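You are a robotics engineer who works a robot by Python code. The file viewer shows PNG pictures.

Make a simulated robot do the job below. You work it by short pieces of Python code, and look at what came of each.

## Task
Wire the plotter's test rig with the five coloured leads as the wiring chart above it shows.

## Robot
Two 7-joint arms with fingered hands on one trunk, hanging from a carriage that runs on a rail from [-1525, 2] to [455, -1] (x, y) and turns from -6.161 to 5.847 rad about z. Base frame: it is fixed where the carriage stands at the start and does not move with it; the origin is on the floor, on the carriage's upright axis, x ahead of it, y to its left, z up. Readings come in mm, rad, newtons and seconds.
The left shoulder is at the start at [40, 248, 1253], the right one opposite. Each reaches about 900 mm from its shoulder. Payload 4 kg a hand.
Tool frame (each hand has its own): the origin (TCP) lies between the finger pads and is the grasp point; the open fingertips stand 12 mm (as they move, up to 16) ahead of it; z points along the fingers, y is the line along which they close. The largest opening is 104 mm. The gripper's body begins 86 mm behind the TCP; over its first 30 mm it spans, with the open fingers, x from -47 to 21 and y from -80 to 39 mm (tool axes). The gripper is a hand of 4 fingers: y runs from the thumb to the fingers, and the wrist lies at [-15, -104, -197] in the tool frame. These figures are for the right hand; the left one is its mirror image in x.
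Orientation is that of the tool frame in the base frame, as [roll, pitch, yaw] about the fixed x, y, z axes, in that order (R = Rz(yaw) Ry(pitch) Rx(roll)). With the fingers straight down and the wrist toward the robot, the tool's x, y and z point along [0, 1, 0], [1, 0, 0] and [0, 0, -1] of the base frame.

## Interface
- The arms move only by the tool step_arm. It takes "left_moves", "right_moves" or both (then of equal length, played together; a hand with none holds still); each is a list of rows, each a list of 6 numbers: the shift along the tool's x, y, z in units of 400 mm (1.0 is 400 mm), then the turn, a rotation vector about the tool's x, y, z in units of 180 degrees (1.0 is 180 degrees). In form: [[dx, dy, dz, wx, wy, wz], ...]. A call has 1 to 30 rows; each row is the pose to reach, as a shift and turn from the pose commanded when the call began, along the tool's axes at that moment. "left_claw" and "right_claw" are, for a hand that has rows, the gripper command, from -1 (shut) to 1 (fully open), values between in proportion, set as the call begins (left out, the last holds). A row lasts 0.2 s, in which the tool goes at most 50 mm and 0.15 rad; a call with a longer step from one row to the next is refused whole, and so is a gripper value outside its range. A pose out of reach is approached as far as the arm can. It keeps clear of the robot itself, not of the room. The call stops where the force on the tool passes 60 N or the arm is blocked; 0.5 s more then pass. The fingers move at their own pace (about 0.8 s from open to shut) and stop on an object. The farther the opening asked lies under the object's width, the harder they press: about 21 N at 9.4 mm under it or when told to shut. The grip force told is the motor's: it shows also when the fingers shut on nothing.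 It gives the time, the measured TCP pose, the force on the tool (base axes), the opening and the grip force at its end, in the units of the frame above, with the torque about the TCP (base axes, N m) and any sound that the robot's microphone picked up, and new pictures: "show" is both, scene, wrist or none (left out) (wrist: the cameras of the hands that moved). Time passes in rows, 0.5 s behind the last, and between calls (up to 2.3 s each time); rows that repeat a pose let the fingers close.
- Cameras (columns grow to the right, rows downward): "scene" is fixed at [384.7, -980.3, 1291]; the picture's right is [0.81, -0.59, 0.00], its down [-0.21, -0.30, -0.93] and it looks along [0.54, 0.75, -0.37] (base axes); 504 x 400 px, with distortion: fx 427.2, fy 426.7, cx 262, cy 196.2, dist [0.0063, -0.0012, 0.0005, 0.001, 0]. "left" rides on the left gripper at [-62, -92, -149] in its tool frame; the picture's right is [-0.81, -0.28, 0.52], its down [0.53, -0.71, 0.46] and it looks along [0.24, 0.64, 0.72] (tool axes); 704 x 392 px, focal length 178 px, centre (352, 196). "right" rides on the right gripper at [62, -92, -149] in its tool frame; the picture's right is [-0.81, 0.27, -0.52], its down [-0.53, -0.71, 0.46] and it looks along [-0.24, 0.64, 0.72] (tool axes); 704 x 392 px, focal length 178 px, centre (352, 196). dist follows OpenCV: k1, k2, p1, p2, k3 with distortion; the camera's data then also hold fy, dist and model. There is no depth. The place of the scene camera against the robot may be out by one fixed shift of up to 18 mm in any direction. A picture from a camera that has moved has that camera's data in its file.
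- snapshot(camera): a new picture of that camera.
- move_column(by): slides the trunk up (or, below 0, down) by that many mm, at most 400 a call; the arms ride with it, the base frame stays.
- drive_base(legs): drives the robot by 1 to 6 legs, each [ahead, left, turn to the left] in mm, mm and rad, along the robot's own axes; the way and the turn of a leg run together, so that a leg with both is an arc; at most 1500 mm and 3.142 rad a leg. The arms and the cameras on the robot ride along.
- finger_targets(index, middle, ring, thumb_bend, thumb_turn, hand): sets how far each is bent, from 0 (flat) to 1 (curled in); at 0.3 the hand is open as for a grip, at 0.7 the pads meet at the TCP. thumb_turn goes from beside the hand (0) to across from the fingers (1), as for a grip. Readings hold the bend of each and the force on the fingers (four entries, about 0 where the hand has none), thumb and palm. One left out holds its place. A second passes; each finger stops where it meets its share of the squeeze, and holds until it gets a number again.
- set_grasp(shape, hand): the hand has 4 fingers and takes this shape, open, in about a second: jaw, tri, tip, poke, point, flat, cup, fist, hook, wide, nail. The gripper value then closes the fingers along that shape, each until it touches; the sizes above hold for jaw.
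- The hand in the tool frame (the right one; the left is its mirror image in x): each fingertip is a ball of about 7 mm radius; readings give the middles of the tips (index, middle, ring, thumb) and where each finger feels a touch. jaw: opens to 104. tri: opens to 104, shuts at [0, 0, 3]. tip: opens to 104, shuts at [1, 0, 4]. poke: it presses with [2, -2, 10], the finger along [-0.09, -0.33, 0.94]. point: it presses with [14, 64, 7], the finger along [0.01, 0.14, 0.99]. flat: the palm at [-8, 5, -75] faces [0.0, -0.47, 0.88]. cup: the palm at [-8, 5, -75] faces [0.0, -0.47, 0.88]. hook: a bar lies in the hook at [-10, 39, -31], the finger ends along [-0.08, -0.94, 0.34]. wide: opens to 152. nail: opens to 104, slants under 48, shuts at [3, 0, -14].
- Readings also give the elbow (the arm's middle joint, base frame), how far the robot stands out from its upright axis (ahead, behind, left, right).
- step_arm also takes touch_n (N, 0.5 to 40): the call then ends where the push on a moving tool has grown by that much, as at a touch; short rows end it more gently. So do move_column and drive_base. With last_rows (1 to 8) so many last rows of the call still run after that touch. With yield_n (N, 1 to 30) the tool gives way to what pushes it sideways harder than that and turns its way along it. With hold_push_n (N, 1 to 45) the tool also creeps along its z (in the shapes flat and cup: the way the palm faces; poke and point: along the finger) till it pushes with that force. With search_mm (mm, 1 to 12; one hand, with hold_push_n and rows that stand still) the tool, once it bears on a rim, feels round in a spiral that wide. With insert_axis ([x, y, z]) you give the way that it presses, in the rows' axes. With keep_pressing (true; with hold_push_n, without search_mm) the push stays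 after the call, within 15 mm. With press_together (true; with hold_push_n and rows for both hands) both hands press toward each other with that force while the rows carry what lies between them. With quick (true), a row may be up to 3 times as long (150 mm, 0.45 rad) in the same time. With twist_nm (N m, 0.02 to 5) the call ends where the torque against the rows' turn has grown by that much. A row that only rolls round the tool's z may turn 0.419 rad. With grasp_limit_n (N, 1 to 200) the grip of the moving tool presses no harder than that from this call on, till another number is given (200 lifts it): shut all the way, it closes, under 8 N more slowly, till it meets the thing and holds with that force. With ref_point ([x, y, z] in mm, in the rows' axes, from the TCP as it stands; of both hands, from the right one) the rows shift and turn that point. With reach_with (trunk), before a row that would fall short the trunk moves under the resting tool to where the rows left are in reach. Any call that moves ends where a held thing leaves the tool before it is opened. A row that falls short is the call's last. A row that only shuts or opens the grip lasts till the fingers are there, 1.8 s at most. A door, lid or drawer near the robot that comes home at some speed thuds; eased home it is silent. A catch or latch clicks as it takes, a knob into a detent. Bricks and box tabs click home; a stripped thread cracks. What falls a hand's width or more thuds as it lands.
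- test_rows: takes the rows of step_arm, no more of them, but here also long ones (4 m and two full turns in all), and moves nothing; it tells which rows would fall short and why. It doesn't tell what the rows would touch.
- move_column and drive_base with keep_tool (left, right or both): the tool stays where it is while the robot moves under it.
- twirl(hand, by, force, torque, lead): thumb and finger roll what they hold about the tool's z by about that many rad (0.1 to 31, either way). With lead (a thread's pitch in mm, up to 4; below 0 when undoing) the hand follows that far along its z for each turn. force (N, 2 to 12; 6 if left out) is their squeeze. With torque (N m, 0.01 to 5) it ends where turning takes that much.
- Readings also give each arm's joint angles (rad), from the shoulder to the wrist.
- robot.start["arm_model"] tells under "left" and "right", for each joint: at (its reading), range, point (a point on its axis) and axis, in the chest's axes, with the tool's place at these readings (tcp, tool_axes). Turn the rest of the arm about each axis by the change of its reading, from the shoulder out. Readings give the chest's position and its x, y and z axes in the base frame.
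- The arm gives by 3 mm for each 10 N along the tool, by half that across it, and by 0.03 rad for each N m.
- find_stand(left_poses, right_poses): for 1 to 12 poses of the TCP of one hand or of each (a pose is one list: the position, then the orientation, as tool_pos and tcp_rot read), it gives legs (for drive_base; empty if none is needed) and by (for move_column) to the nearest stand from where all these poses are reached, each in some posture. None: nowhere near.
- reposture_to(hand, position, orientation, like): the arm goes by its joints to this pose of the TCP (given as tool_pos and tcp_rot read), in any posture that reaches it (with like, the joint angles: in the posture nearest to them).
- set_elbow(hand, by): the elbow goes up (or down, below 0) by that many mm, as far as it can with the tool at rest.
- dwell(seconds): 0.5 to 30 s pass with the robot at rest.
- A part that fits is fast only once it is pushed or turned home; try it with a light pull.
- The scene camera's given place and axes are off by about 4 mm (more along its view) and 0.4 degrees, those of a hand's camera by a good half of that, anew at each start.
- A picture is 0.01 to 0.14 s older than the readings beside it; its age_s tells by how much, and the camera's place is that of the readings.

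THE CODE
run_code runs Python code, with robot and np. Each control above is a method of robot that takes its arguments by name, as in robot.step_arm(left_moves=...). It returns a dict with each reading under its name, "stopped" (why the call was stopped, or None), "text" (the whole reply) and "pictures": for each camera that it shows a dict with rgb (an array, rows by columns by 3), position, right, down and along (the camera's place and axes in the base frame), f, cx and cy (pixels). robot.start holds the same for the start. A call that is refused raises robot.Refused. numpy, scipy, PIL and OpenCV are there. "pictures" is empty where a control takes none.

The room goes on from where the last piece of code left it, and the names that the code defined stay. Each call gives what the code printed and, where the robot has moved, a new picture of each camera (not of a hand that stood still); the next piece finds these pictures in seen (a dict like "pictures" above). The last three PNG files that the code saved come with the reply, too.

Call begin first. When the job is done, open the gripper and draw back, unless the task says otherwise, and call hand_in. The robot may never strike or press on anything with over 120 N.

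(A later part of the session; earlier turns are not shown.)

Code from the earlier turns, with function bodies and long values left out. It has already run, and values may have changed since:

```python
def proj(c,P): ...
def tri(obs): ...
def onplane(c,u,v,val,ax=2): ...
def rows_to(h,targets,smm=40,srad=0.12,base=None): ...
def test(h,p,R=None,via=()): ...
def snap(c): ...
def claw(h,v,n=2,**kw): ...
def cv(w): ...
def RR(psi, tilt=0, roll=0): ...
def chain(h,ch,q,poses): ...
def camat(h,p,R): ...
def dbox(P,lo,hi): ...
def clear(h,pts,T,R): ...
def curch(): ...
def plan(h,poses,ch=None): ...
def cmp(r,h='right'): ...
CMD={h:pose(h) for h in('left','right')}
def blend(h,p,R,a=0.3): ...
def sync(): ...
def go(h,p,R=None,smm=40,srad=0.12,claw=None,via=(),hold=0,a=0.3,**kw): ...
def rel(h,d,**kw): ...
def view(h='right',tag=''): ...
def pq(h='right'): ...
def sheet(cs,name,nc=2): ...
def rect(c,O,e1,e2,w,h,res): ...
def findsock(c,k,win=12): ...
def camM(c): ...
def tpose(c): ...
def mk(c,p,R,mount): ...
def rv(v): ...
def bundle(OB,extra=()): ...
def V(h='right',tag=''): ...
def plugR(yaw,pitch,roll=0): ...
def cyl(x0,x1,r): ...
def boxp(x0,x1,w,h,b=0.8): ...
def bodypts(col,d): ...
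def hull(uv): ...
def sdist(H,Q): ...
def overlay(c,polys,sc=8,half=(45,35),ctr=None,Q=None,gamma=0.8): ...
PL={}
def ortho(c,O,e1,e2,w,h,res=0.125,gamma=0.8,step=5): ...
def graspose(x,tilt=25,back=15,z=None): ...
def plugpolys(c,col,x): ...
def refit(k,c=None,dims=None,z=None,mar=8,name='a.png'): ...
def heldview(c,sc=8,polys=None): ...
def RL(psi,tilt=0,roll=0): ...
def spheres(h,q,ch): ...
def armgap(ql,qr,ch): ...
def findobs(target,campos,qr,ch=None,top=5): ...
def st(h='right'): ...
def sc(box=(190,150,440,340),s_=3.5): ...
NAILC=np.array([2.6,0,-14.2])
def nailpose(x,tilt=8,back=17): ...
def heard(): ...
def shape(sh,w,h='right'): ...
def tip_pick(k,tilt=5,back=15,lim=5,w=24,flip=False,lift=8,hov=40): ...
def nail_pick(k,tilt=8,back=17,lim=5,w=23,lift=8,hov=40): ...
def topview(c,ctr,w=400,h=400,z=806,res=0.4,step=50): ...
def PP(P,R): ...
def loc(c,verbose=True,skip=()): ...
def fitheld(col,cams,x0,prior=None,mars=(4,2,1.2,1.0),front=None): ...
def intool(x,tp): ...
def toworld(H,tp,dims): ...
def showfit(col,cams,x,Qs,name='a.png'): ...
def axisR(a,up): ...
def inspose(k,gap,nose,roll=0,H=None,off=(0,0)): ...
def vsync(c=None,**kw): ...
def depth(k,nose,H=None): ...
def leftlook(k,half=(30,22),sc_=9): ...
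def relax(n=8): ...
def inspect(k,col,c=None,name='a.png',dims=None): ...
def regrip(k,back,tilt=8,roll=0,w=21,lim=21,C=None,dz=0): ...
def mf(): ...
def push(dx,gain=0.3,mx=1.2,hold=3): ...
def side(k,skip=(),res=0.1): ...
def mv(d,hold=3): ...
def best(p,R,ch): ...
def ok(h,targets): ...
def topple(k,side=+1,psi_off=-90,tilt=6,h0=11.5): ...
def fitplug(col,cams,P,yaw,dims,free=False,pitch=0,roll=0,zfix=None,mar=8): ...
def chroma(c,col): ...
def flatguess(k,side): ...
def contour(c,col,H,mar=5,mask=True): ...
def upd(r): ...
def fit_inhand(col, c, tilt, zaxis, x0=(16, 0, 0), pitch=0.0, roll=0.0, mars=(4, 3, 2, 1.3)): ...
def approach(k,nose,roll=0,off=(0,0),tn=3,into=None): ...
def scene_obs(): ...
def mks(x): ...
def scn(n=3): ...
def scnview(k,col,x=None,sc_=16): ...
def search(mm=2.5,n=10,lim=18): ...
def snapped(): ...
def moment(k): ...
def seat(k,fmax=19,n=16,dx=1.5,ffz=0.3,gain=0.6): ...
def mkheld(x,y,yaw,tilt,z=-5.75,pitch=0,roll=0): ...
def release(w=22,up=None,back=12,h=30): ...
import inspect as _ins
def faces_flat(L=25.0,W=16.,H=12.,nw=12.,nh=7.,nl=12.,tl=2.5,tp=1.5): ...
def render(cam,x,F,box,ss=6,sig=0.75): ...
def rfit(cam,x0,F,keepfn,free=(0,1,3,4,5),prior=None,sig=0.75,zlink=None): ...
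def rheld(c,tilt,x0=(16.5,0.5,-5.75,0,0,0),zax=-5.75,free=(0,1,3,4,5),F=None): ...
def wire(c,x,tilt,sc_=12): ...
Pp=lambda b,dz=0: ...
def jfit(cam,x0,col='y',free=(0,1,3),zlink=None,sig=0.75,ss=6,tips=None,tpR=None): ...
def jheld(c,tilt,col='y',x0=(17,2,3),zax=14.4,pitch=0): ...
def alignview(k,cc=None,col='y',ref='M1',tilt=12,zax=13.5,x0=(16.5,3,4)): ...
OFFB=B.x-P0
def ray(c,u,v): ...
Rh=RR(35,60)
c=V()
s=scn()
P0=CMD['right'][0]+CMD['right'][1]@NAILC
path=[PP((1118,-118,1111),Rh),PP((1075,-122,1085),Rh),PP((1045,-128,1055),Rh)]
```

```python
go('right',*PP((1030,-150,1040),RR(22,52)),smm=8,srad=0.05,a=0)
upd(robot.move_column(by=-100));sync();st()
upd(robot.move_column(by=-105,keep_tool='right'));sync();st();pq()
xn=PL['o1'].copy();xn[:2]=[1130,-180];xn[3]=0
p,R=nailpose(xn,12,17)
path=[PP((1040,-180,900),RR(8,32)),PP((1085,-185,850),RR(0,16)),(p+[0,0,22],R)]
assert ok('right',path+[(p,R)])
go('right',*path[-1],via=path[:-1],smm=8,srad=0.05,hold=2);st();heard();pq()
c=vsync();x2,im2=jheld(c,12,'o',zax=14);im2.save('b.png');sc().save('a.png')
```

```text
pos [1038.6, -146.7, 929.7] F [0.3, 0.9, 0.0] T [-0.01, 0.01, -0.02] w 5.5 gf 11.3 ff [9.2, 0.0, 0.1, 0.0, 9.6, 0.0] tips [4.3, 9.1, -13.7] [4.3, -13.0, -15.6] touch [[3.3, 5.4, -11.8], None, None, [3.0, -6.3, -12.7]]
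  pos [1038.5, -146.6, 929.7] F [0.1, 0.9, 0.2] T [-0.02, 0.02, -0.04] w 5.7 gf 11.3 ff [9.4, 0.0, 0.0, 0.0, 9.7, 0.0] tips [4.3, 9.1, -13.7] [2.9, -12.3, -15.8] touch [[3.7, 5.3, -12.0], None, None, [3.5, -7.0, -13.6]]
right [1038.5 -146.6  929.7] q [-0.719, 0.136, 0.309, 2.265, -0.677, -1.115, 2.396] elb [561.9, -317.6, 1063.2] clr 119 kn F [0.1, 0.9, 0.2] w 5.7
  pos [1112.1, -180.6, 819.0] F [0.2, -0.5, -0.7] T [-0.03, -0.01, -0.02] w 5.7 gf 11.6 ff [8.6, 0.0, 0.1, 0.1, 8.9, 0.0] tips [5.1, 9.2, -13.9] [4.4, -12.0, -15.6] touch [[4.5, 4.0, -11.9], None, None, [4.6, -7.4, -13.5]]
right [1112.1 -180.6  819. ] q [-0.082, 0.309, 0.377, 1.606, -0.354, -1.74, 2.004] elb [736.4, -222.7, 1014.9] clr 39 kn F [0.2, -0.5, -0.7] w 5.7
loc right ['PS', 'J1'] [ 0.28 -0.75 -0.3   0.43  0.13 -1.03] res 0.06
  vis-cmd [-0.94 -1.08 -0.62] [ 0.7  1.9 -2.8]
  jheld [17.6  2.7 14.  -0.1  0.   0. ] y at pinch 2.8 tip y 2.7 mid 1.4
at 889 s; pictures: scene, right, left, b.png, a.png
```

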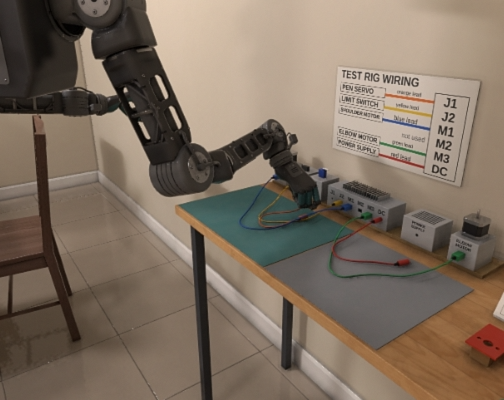

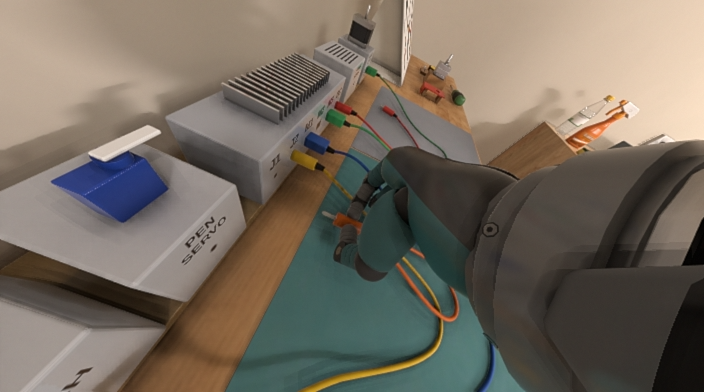

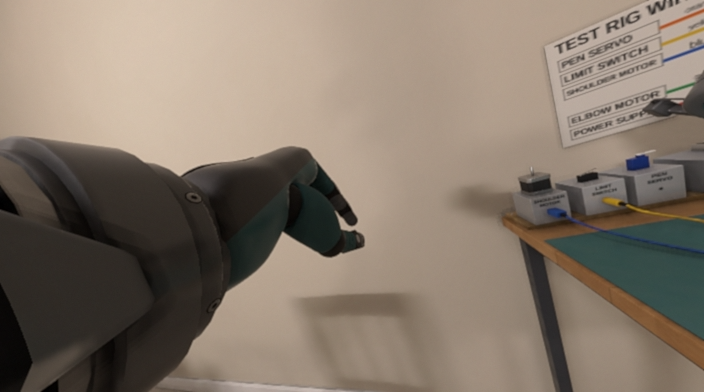

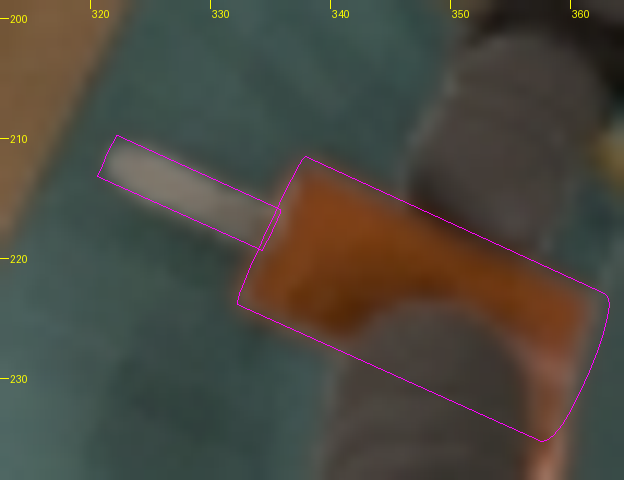

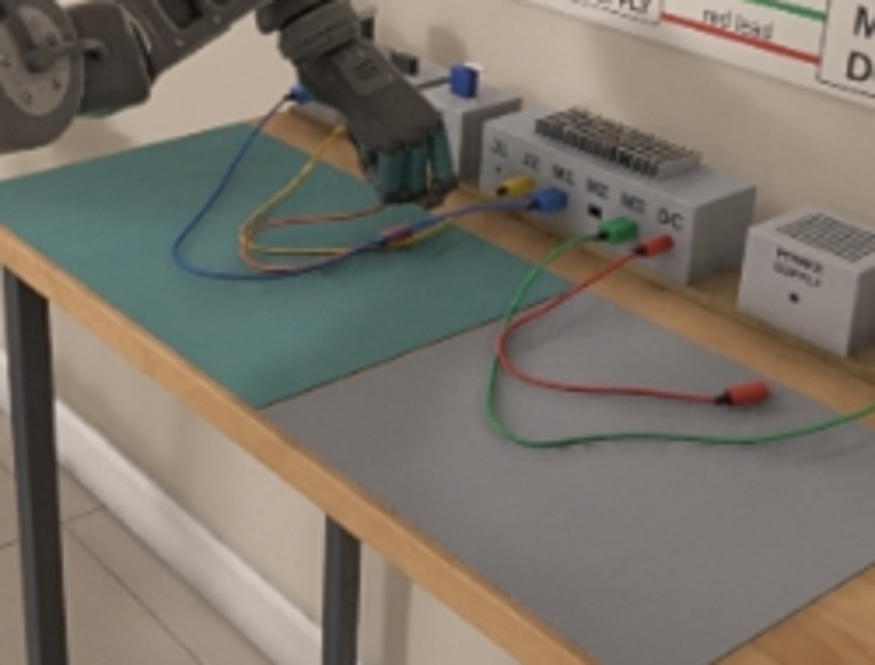

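```python
tp=PP((1105,-105,850),RR(5,12))
assert ok('right',[tp])
go('right',*tp,smm=8,srad=0.05,hold=2);st();pq()
c=vsync();topview(c,(1070,-150),w=300,h=240,res=0.3).save('b.png');sc((220,160,380,260),6).save('a.png')
```

```text
pos [1104.9, -104.1, 834.9] F [0.1, 0.0, 0.8] T [0.01, -0.02, 0.01] w 5.7 gf 10.7 ff [8.8, 0.0, 0.0, 0.0, 9.0, 0.0] tips [5.1, 9.2, -13.9] [4.4, -12.0, -15.6] touch [[4.3, 4.5, -11.8], None, None, [3.2, -7.2, -13.1]]
right [1104.9 -104.1  834.9] q [-0.009, 0.269, 0.244, 1.644, -0.412, -1.808, 2.005] elb [740.9, -191.5, 1008.5] clr 55 kn F [0.1, 0.0, 0.8] w 5.7
loc right ['PS', 'J1'] [ 0.22 -0.2   0.13  0.43 -0.05 -0.91] res 0.08399999999999999
  vis-cmd [-0.82 -0.21 -0.33] [ 1.5 -1.  -2. ]
at 891 s; pictures: scene, right, b.png, a.png
```

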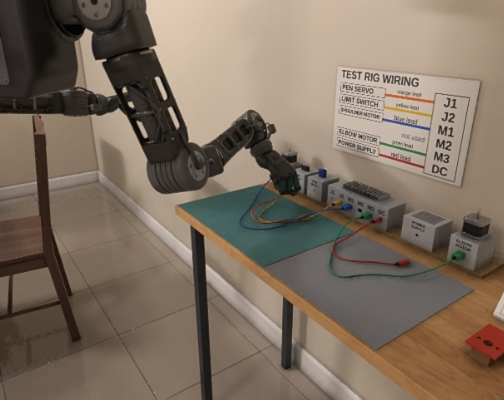

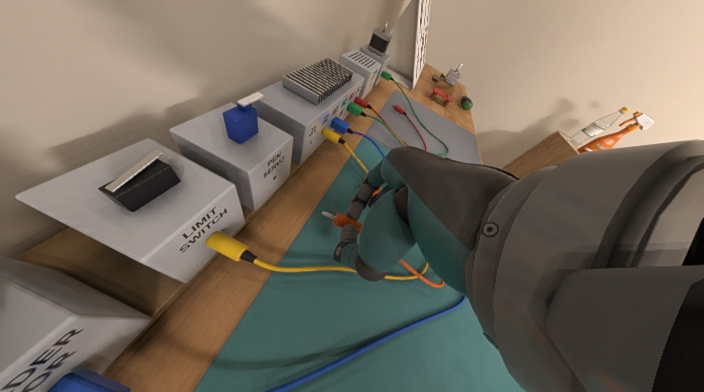

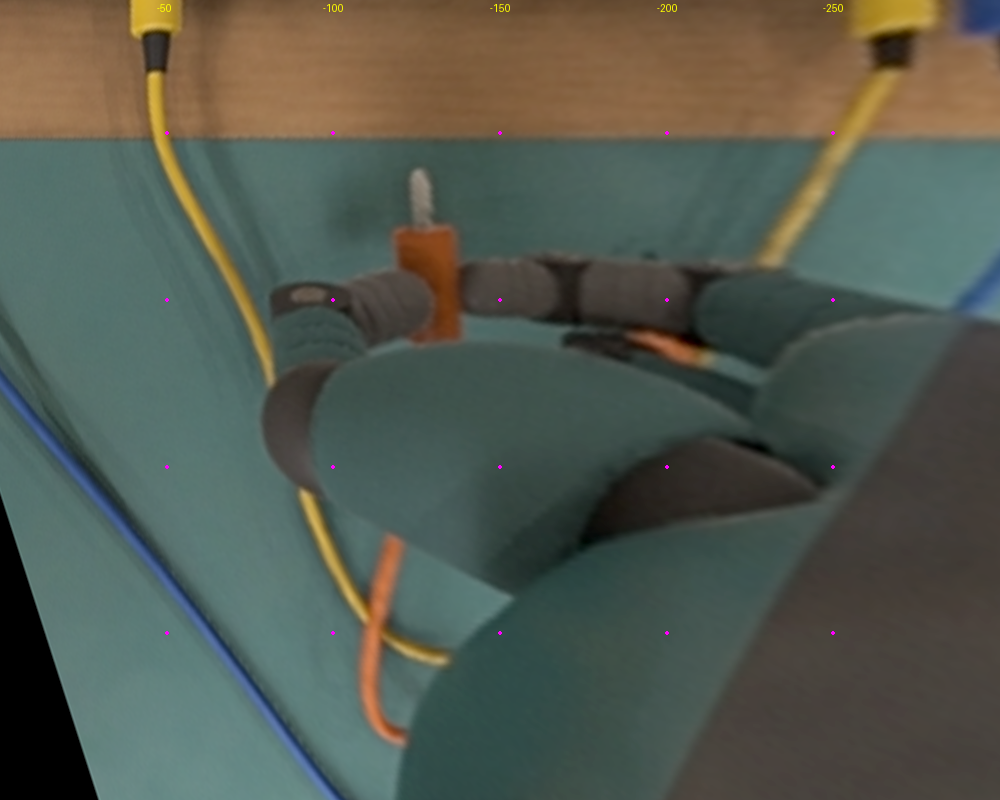

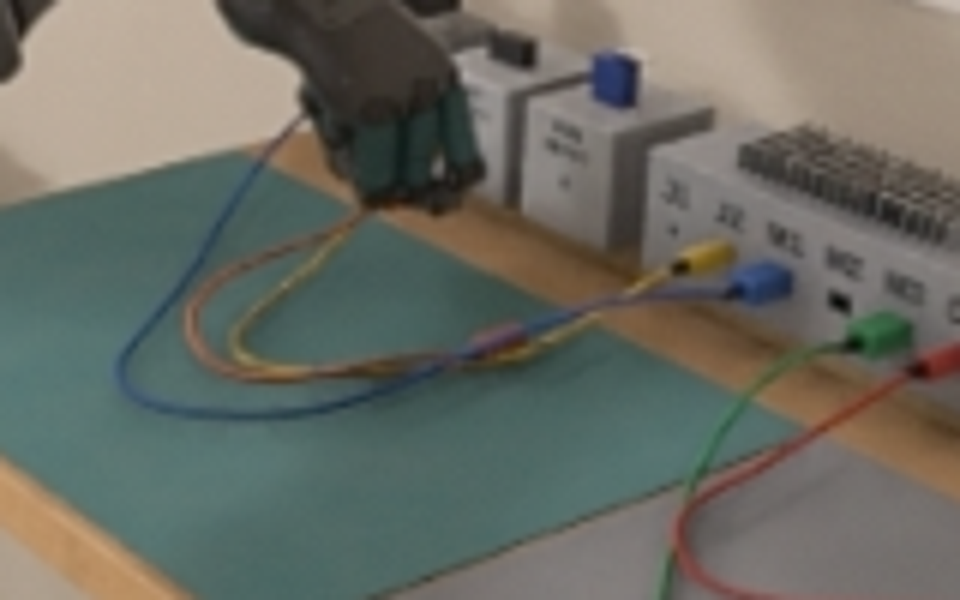

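```python
xn=PL['o1'].copy();xn[:2]=[1092,-118];xn[3]=0
p,R=nailpose(xn,12,17)
go('right',p+[0,0,14],R,smm=6,srad=0.05,hold=1);st()
go('right',p+[0,0,-6],R,smm=1.5,touch_n=2.5);st()
claw('right',cv(22),4);st();sync()
rel('right',(0,0,35),smm=6,hold=1);PL['o1']=xn
tp=(np.array([1075,-255,900.]),RR(10,8))
go('right',*tp,smm=20,hold=1);c=vsync()
topview(c,(1070,-150),w=300,h=240,res=0.3).save('b.png');sc((220,160,380,260),6).save('a.png')
```

```text
pos [1077.2, -119.0, 811.4] F [1.1, -0.3, -0.3] T [0.01, 0.0, 0.01] w 5.7 gf 11.0 ff [8.7, 0.1, 0.0, 0.0, 9.0, 0.1] tips [5.1, 9.2, -13.9] [4.4, -12.0, -15.6] touch [[3.7, 3.9, -11.6], None, None, [4.5, -7.1, -12.9]]
STOP stopped in row 13 (right hand): the force on the tool changed by as much as was asked; the commanded pose now lies on the row's line, as far along as the tool got
  pos [1078.9, -116.4, 795.9] F [0.0, 1.0, 1.7] T [-0.03, -0.01, 0.0] w 5.2 gf 10.9 ff [10.6, 0.0, 0.1, 0.0, 10.9, 0.0] tips [4.0, 8.5, -13.5] [2.3, -11.3, -14.9] touch [[2.7, 4.7, -11.1], None, None, [3.4, -6.3, -13.3]]
  pos [1076.1, -117.5, 797.0] F [-0.6, -1.1, 0.2] T [-0.01, 0.0, 0.03] w 22.9 gf 0.1 ff [0.0, 0.1, 0.0, 0.0, 0.1, 0.1] tips [2.6, 17.9, -14.2] [2.9, -19.1, -15.5] touch [[2.7, 4.7, -11.1], None, None, [3.4, -6.3, -13.3]]
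loc right ['PS', 'J1', 'M2'] [ 0.38  0.51 -0.17  0.83 -0.01 -2.19] res 0.072
  vis-cmd [ 0.18  0.21 -0.23] [ 2.5 -3.2 -3.9]
at 902 s; pictures: scene, right, b.png, a.png
```

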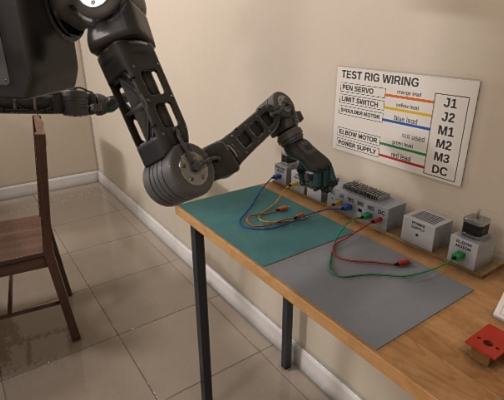

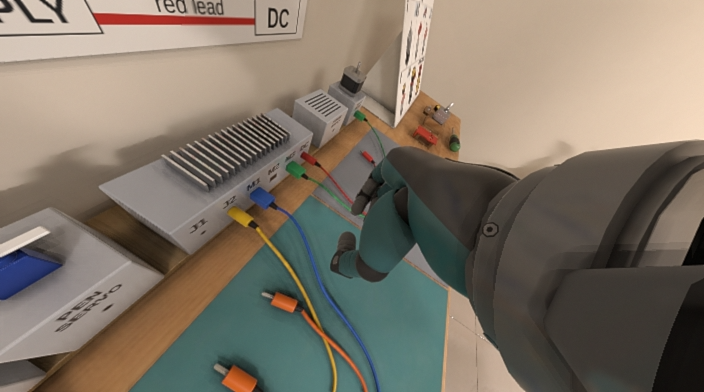

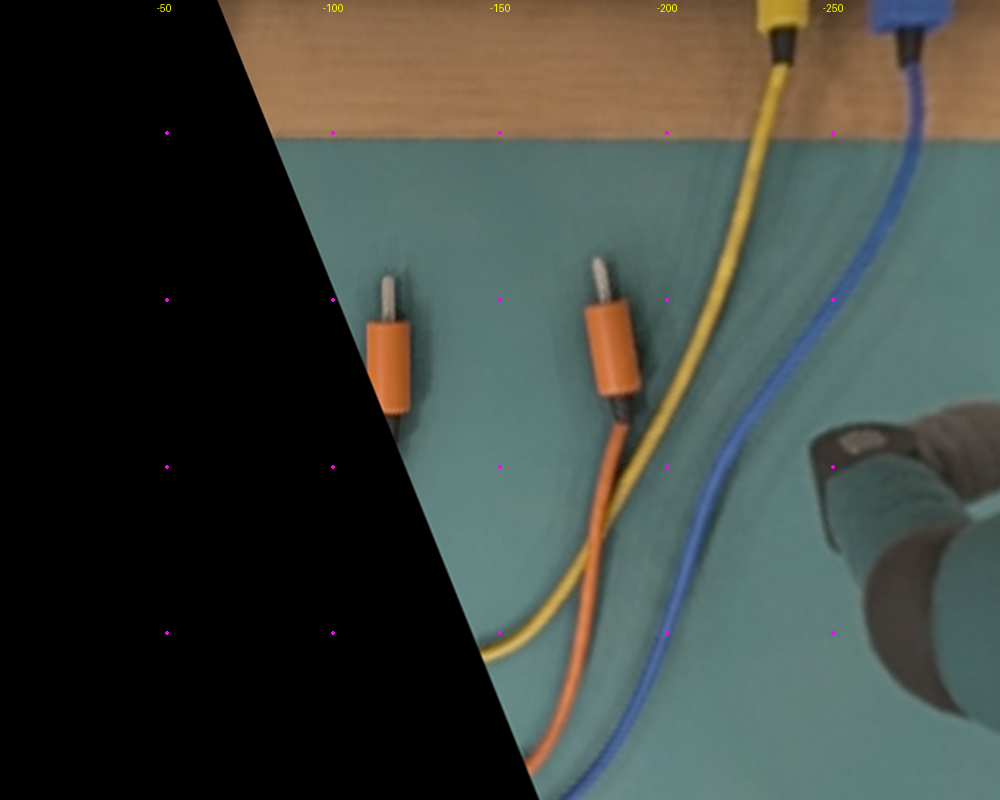

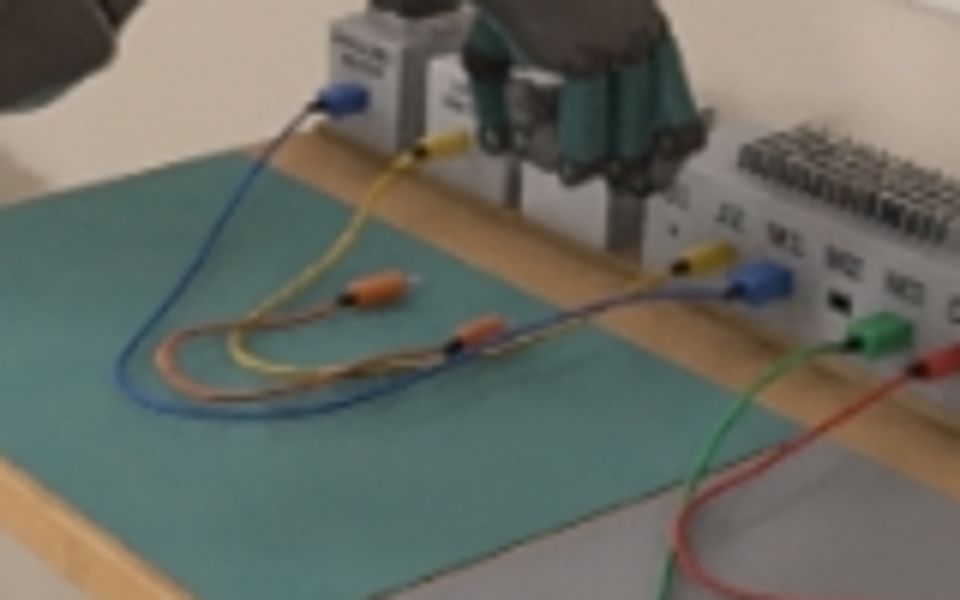

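```python
PL['o2'][:4]=[1098,-181,808.7,9];x,im=jfit(c,PL['o2'],col='o') if False else (refit('o2',c,z=808.7,name=None,mar=5),None)
shape('tip',17)
p,R=graspose(PL['o2'],5,13)
assert ok('right',[(p+[0,0,40],R),(p,R)])
c0=tip_pick('o2',tilt=5,back=13,lim=4,w=17,lift=0,hov=40)
rel('right',(0,0,3),smm=2)
xn=PL['o2'].copy();xn[:2]=[1136,-172];xn[3]=3
p,R=graspose(xn,5,13);z0=CMD['right'][0][2]
go('right',np.r_[p[:2],z0],R,smm=6,a=0,hold=1);st()
rel('right',(0,0,-2.5),smm=2);claw('right',cv(22),3);rel('right',(0,0,50),smm=12,hold=1)
PL['o2']=xn;c=V();topview(c,(1090,-160),w=240,h=200,res=0.3).save('b.png');heldview(c0).save('a.png');sc((220,160,380,260),6).save('c.png')
```

```text
o2 [1098.6 -181.4  808.7    9.9    0.     0.    26.3   12.6   12.6] 0.86 moved [ 0.6 -0.4  0.   0.9]
right [1083.5 -185.1  821.7] q [-0.183, 0.332, 0.368, 1.714, -0.274, -1.759, 1.829] elb [719.6, -243.6, 1018.8] clr 44 kn F [-0.3, -0.3, -0.7] w 15.0
STOP stopped in row 7 (right hand): the force on the tool changed by as much as was asked; the commanded pose now lies on the row's line, as far along as the tool got
  pos [1084.7, -183.9, 813.8] F [-0.8, 0.3, 2.8] T [0.0, -0.02, -0.02] w 5.5 gf 3.2 ff [6.8, 0.0, 0.0, 0.0, 4.9, 0.0] tips [0.7, 10.3, 4.7] [-0.4, -12.0, 3.3] touch [[0.9, 6.8, 6.5], None, None, [-0.3, -7.1, 5.2]]
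  pos [1124.3, -172.8, 817.5] F [0.3, 0.9, -0.1] T [0.01, -0.01, 0.01] w 5.5 gf 4.6 ff [4.2, 0.0, 0.0, 0.1, 4.0, 0.0] tips [1.3, 10.1, 4.7] [-0.4, -12.0, 3.3] touch [[1.0, 5.5, 5.6], None, None, [0.1, -6.7, 4.5]]
at 918 s; pictures: scene, right, b.png, a.png, c.png
```

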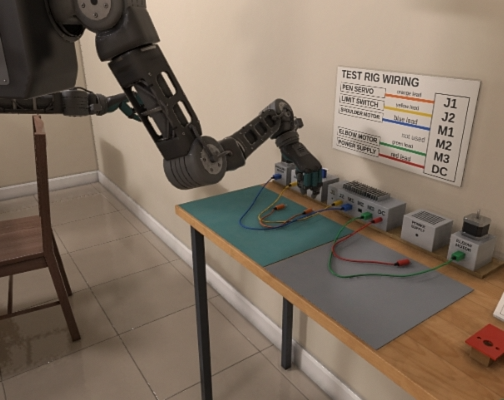

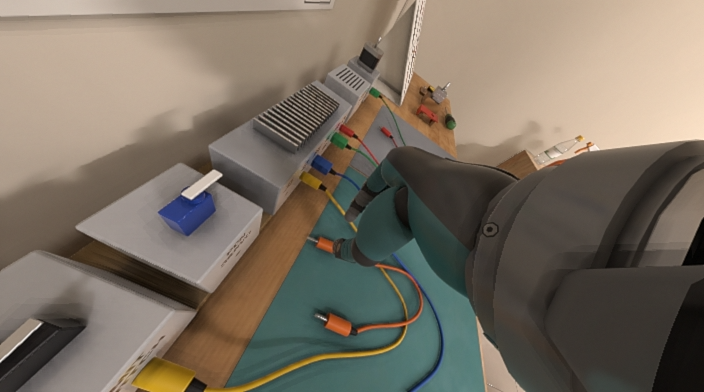

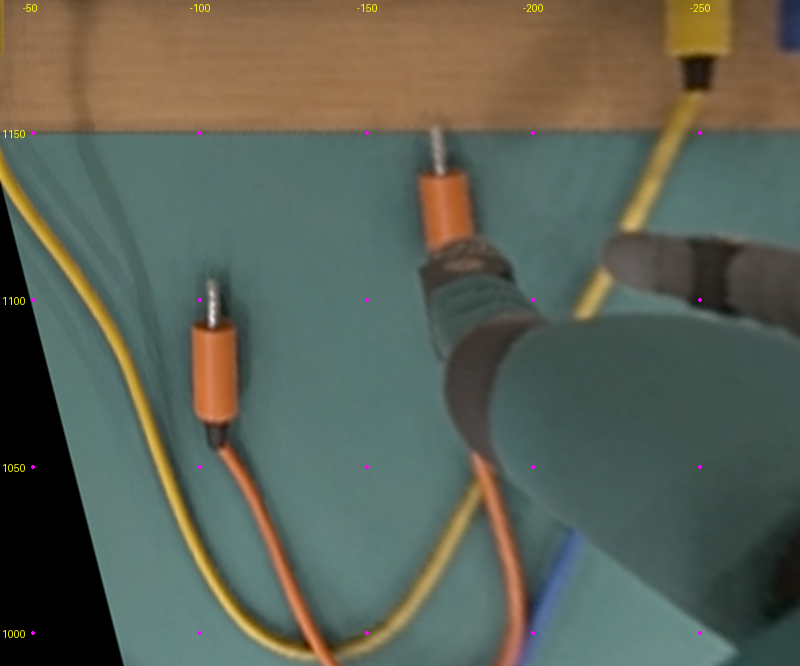

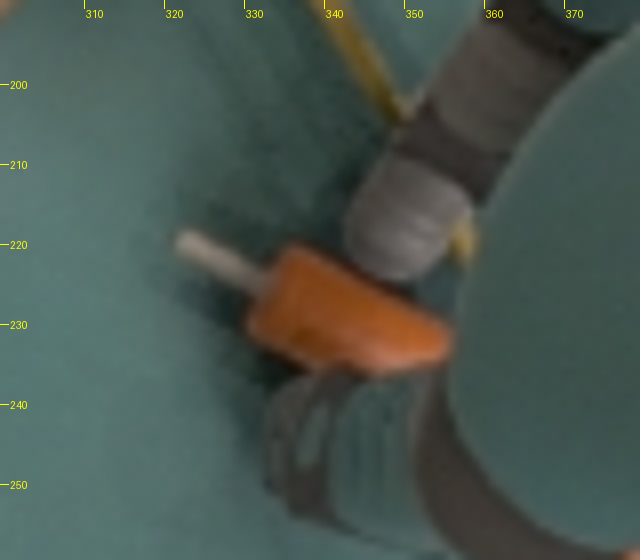

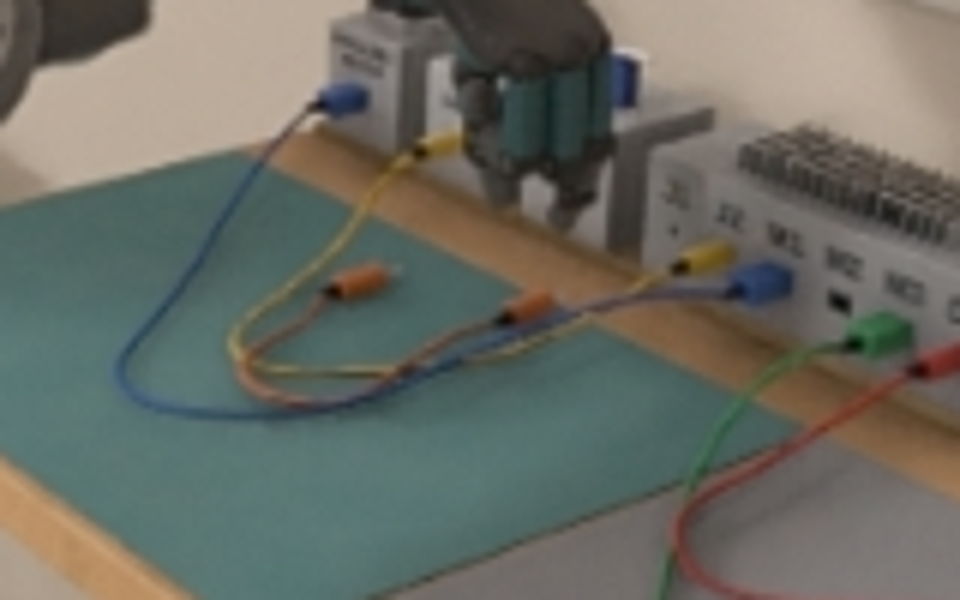

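```python
PL['o1'][:4]=[1092,-103,808.7,2];PL['o2'][:4]=[1137,-171,808.7,4]
shape('nail',22)
p,R=nailpose(PL['o2'],12,18)
go('right',p+[0,0,24],R,via=[(p+[0,0,55],R)],smm=15,hold=1);pq();st()
c=vsync();x,im=jfit(c,PL['o2'],col='o');x,im=jfit(c,x,col='o');print(x.round(1));PL['o2']=x
p,R=nailpose(PL['o2'],12,18)
go('right',p+[0,0,8],R,smm=3,touch_n=2,a=0);st()
go('right',p+[0,0,-6],R,smm=1.5,touch_n=2);st();c0=V()
sheet([im,overlay(c0,[],ctr=(345,215),sc=6,half=(60,50))],'a.png')
```

```text
right [1119.9 -172.2  820.9] q [-0.079, 0.314, 0.368, 1.611, -0.349, -1.707, 1.96] elb [738.2, -219.1, 1014.2] clr 41 kn F [0.1, -0.3, 0.5] w 22.3
  pos [1119.9, -172.2, 820.9] F [0.1, -0.3, 0.5] T [-0.01, 0.02, -0.04] w 22.3 gf 0.1 ff [0.1, 0.0, 0.0, 0.1, 0.0, 0.0] tips [3.1, 19.3, -14.0] [1.5, -18.6, -15.1] touch [[0.3, 5.8, 7.2], None, None, [0.1, -6.8, 4.5]]
loc right ['PS'] [ 0.47 -0.6   0.29  0.1  -0.07 -0.27] res 0.012
  vis-cmd [-0.14 -0.91  0.02] [ 2.8  0.3 -3.4]
[1137.6 -172.5  808.7    8.1    0.     0.    26.3   12.6   12.6]
  pos [1122.4, -173.5, 805.4] F [-0.8, -0.7, 0.7] T [-0.02, -0.01, 0.0] w 22.3 gf 0.0 ff [0.0, 0.0, 0.1, 0.1, 0.1, 0.0] tips [3.1, 19.3, -14.0] [1.5, -18.6, -15.1] touch [[0.3, 5.8, 7.2], None, None, [0.1, -6.8, 4.5]]
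STOP stopped in row 9 (right hand): the force on the tool changed by as much as was asked; the commanded pose now lies on the row's line, as far along as the tool got
  pos [1120.0, -174.4, 794.6] F [0.3, 0.0, 0.4] T [0.02, -0.03, 0.0] w 22.3 gf 0.0 ff [0.0, 0.0, 0.0, 0.0, 0.8, 0.1] tips [3.1, 19.3, -14.0] [1.5, -18.6, -15.1] touch [None, None, None, [-3.1, -20.9, -7.0]]
at 927 s; pictures: scene, right, a.png
```

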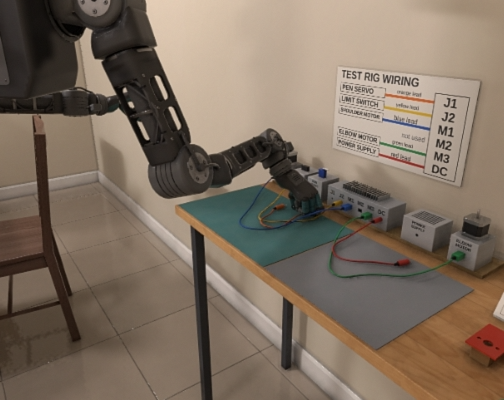

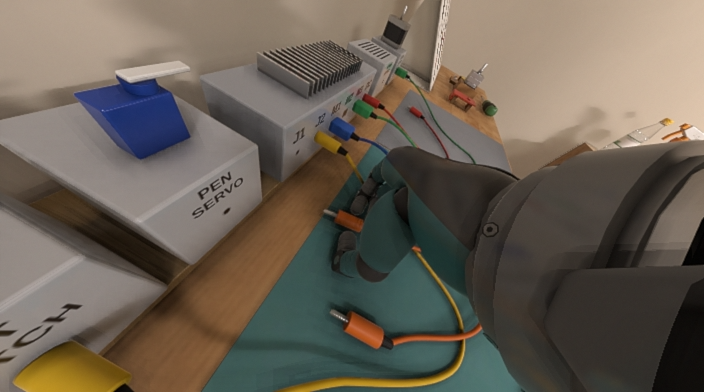

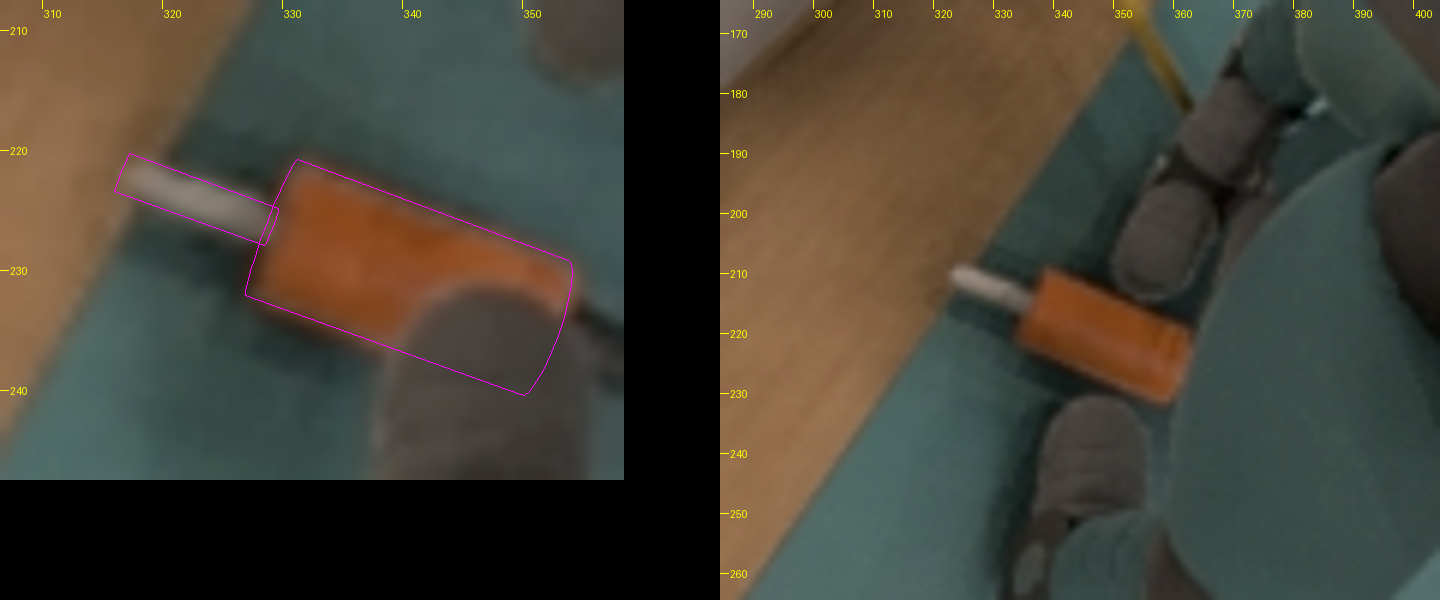

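```python
upd(robot.step_arm(right_moves=[[0]*6]*5,right_claw=-1,grasp_limit_n=5,hold_push_n=3));st();sync()
c1=V();x1,im1=jheld(c1,12,'o',zax=13.8);print('z axis',808.65-c1['tp'][0][2])
upd(robot.step_arm(right_moves=[[0]*6]*3,right_claw=-1,grasp_limit_n=11));st()
rel('right',(0,0,22),smm=3.5);st()
x2,im2=jheld(V(),12,'o',x0=x1[[0,1,3]],zax=13.8)
HELD=intool(x1,(np.zeros(3),RR(0,12)));RO=-26
tp=inspose('J1',35,14,roll=RO)
via=[(inspose('J1',42,14,roll=-14)[0]+[0,10,5],inspose('J1',42,14,roll=-14)[1])]
assert ok('right',via+[tp,inspose('J1',-14,14,roll=RO)])
go('right',*tp,via=via,smm=6,srad=0.05,hold=2);st();pq()
c=vsync();x3,im3=jheld(c,12,'o',x0=x2[[0,1,3]],zax=13.8)
sheet([im1,im2,im3],'a.png',nc=3)
```

```text
pos [1121.0, -174.7, 794.0] F [-1.3, -0.4, 2.4] T [0.02, -0.02, -0.01] w 7.5 gf 5.1 ff [6.1, 0.0, 0.1, 0.0, 5.9, 0.0] tips [3.3, 10.0, -14.4] [2.4, -13.0, -15.8] touch [[2.1, 6.2, -11.3], None, None, [2.1, -7.4, -13.4]]
  jheld [16.7  2.6 13.8  2.9  0.   0. ] y at pinch 1.8 tip y 3.3 mid 1.5
z axis 14.583736249390654
  pos [1120.9, -174.7, 793.8] F [-0.1, 0.6, 3.2] T [-0.01, -0.03, -0.03] w 6.5 gf 10.9 ff [11.6, 0.1, 0.0, 0.0, 10.2, 0.1] tips [4.9, 8.7, -14.4] [2.4, -13.0, -15.8] touch [[3.4, 4.7, -12.6], None, None, [3.9, -8.2, -14.4]]
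  pos [1121.1, -174.9, 815.6] F [-0.7, 0.1, 0.6] T [-0.03, -0.01, 0.0] w 6.1 gf 11.8 ff [9.4, 0.0, 0.1, 0.0, 9.0, 0.1] tips [4.9, 8.7, -14.4] [2.4, -13.0, -15.8] touch [[4.2, 4.4, -14.2], None, None, [3.3, -7.3, -14.2]]
  jheld [17.4  3.9 13.8  7.1  0.   0. ] y at pinch 1.8 tip y 5.7 mid 2.2
  pos [1130.8, -199.2, 824.5] F [1.0, -0.2, -0.2] T [-0.02, 0.02, -0.01] w 6.1 gf 10.9 ff [9.2, 0.0, 0.0, 0.1, 9.0, 0.0] tips [4.9, 8.7, -14.4] [2.4, -13.0, -15.8] touch [[4.1, 4.0, -13.0], None, None, [2.8, -7.7, -13.9]]
right [1130.8 -199.2  824.5] q [0.087, 0.36, 0.164, 1.279, -0.712, -1.859, 2.103] elb [778.7, -187.2, 1023.2] clr 34 cam F [1.0, -0.2, -0.2] w 6.1
loc right ['PS'] [ 0.22 -0.1   0.16  0.06 -0.04 -0.11] res 0.0
  vis-cmd [-0.84 -0.24 -0.08] [ 0.1 -1.1 -1.7]
  jheld [17.5  2.9 13.8  4.7  0.   0. ] y at pinch 1.5 tip y 4.1 mid 2.2
at 935 s; pictures: scene, right, a.png
```

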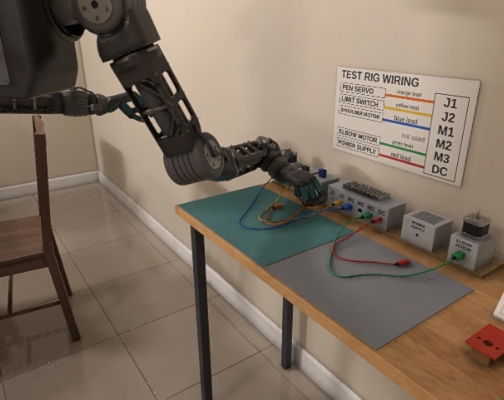

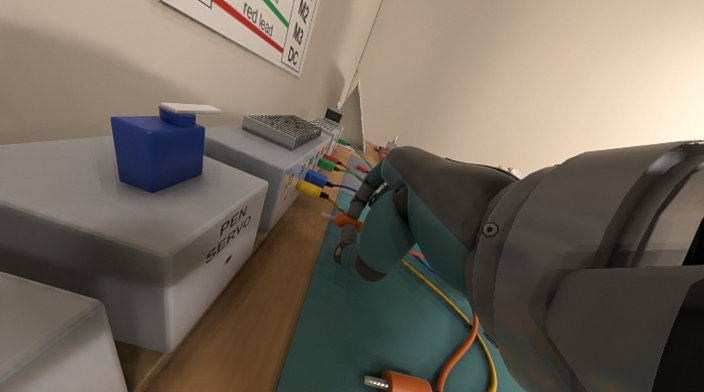

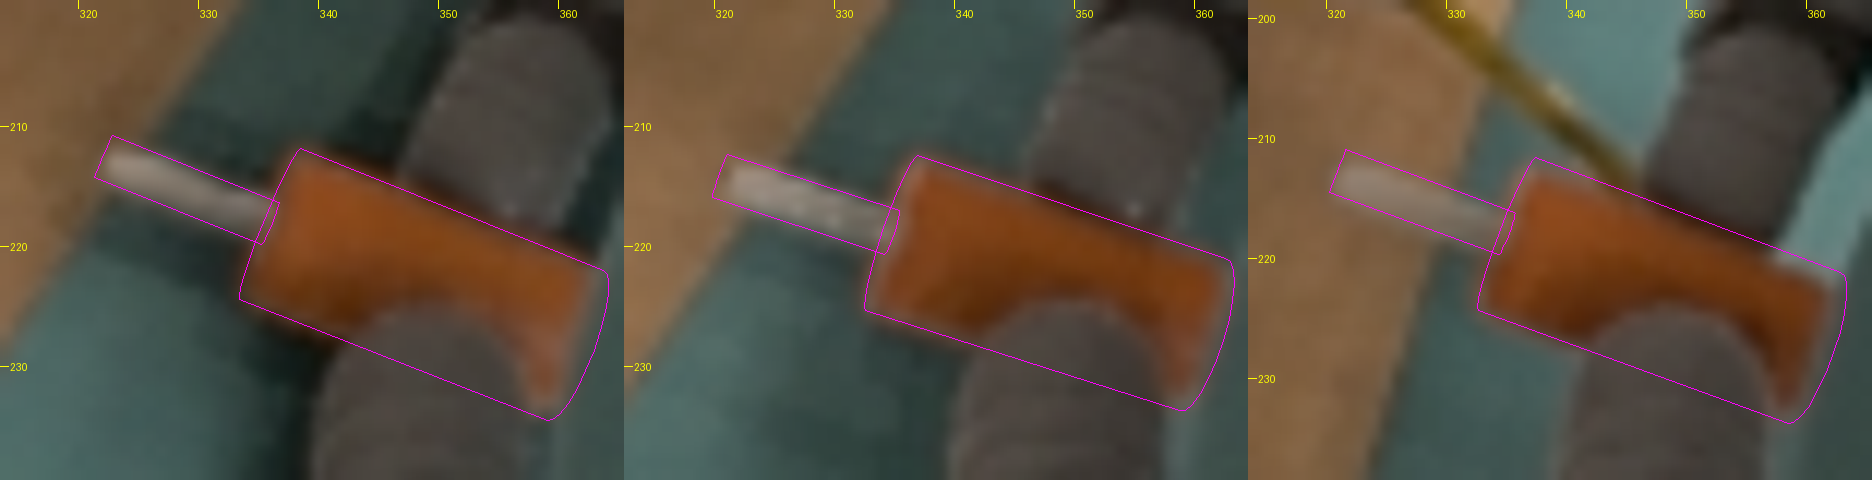

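```python
x3[3]=3.8
HELD=intool(x3,(np.zeros(3),RR(0,12)))
go('right',*inspose('J1',3,14,RO,off=(-0.5,0)),smm=4,touch_n=2,a=0);upd(robot.step_arm(right_moves=[[0]*6]*2));st();depth('J1',14)
x=alignview('J1',col='o',ref='J2',zax=13.8,x0=x3[[0,1,3]])
```

```text
pos [1162.9, -199.1, 823.9] F [0.0, 0.1, 0.5] T [-0.02, -0.04, -0.01] w 6.1 gf 10.5 ff [9.4, 0.0, 0.1, 0.0, 9.0, 0.0] tips [4.9, 8.7, -14.4] [2.4, -13.0, -15.8] touch [[4.6, 3.6, -13.2], None, None, [3.1, -8.8, -14.3]]
  tip rel socket [-2.3  0.3 -0.7]
  jheld [17.3  3.3 13.8  5.9  0.   0. ] y at pinch 1.5 tip y 4.7 mid 2.2
tip-sock [-2.6  0.5 -0.7] axis [ 0.999  0.036 -0.018]
at 938 s; pictures: scene, right, a.png
```

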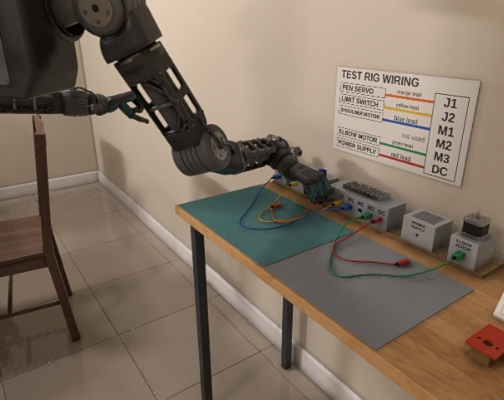

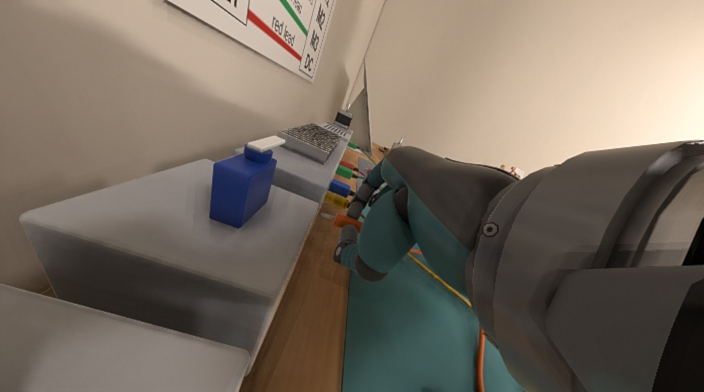

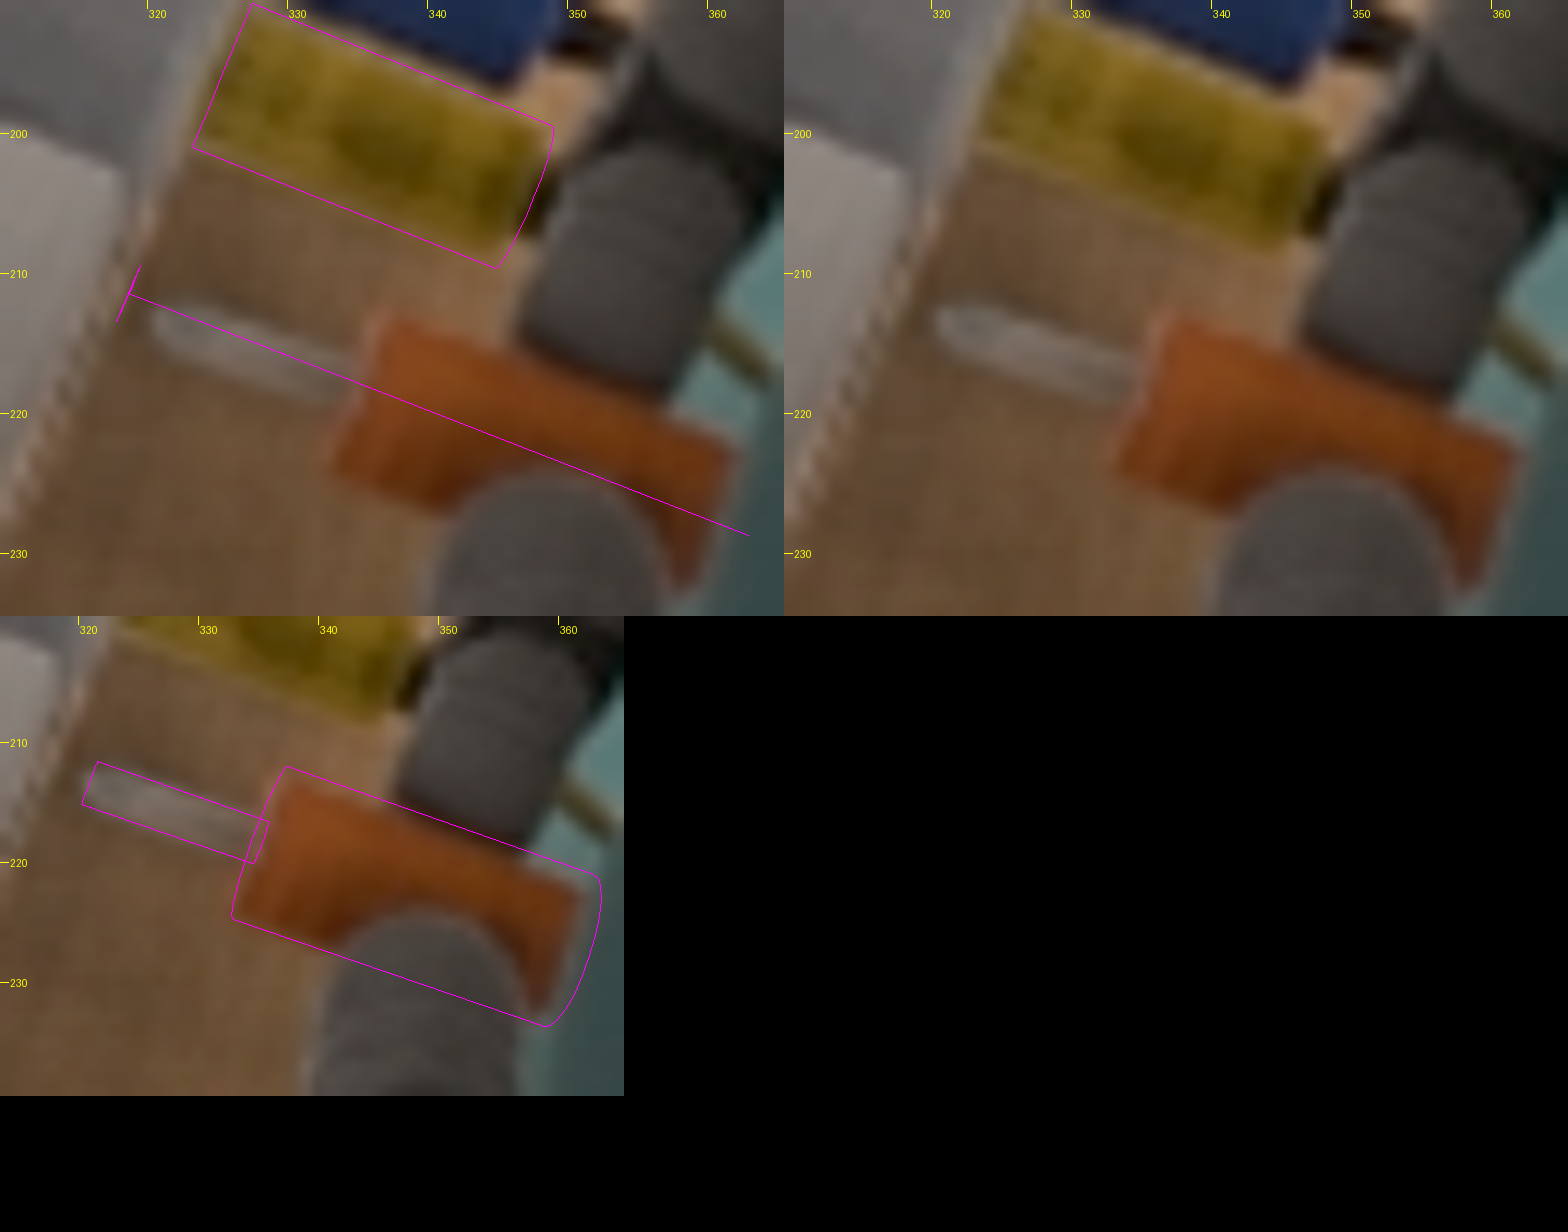

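```python
HELD=intool(x,(np.zeros(3),RR(0,12)))
rel('right',(0,-0.4,0.9),smm=1,hold=1)
rel('right',(12,0,0),smm=1,touch_n=2.2);st();depth('J1',14)
x=alignview('J1',col='o',ref='J2',zax=13.8,x0=x3[[0,1,3]])
```

```text
STOP stopped in row 9 (right hand): the force on the tool changed by as much as was asked; the commanded pose now lies on the row's line, as far along as the tool got
  pos [1169.6, -198.4, 824.7] F [-0.2, 0.2, -1.4] T [-0.02, 0.01, -0.05] w 6.1 gf 10.6 ff [8.8, 0.0, 0.1, 0.1, 9.2, 0.0] tips [4.9, 8.7, -14.4] [4.3, -13.2, -15.1] touch [[6.0, 4.3, -13.8], None, None, [4.1, -7.4, -14.1]]
  tip rel socket [ 4.2  1.7 -0.3]
  jheld [ 16.7  -4.5  13.8 -30.    0.    0. ] y at pinch 5.1 tip y -11.5 mid 2.2
tip-sock [  0.9 -13.2   7. ] axis [ 0.834 -0.497  0.24 ]
at 941 s; pictures: scene, right, a.png
```

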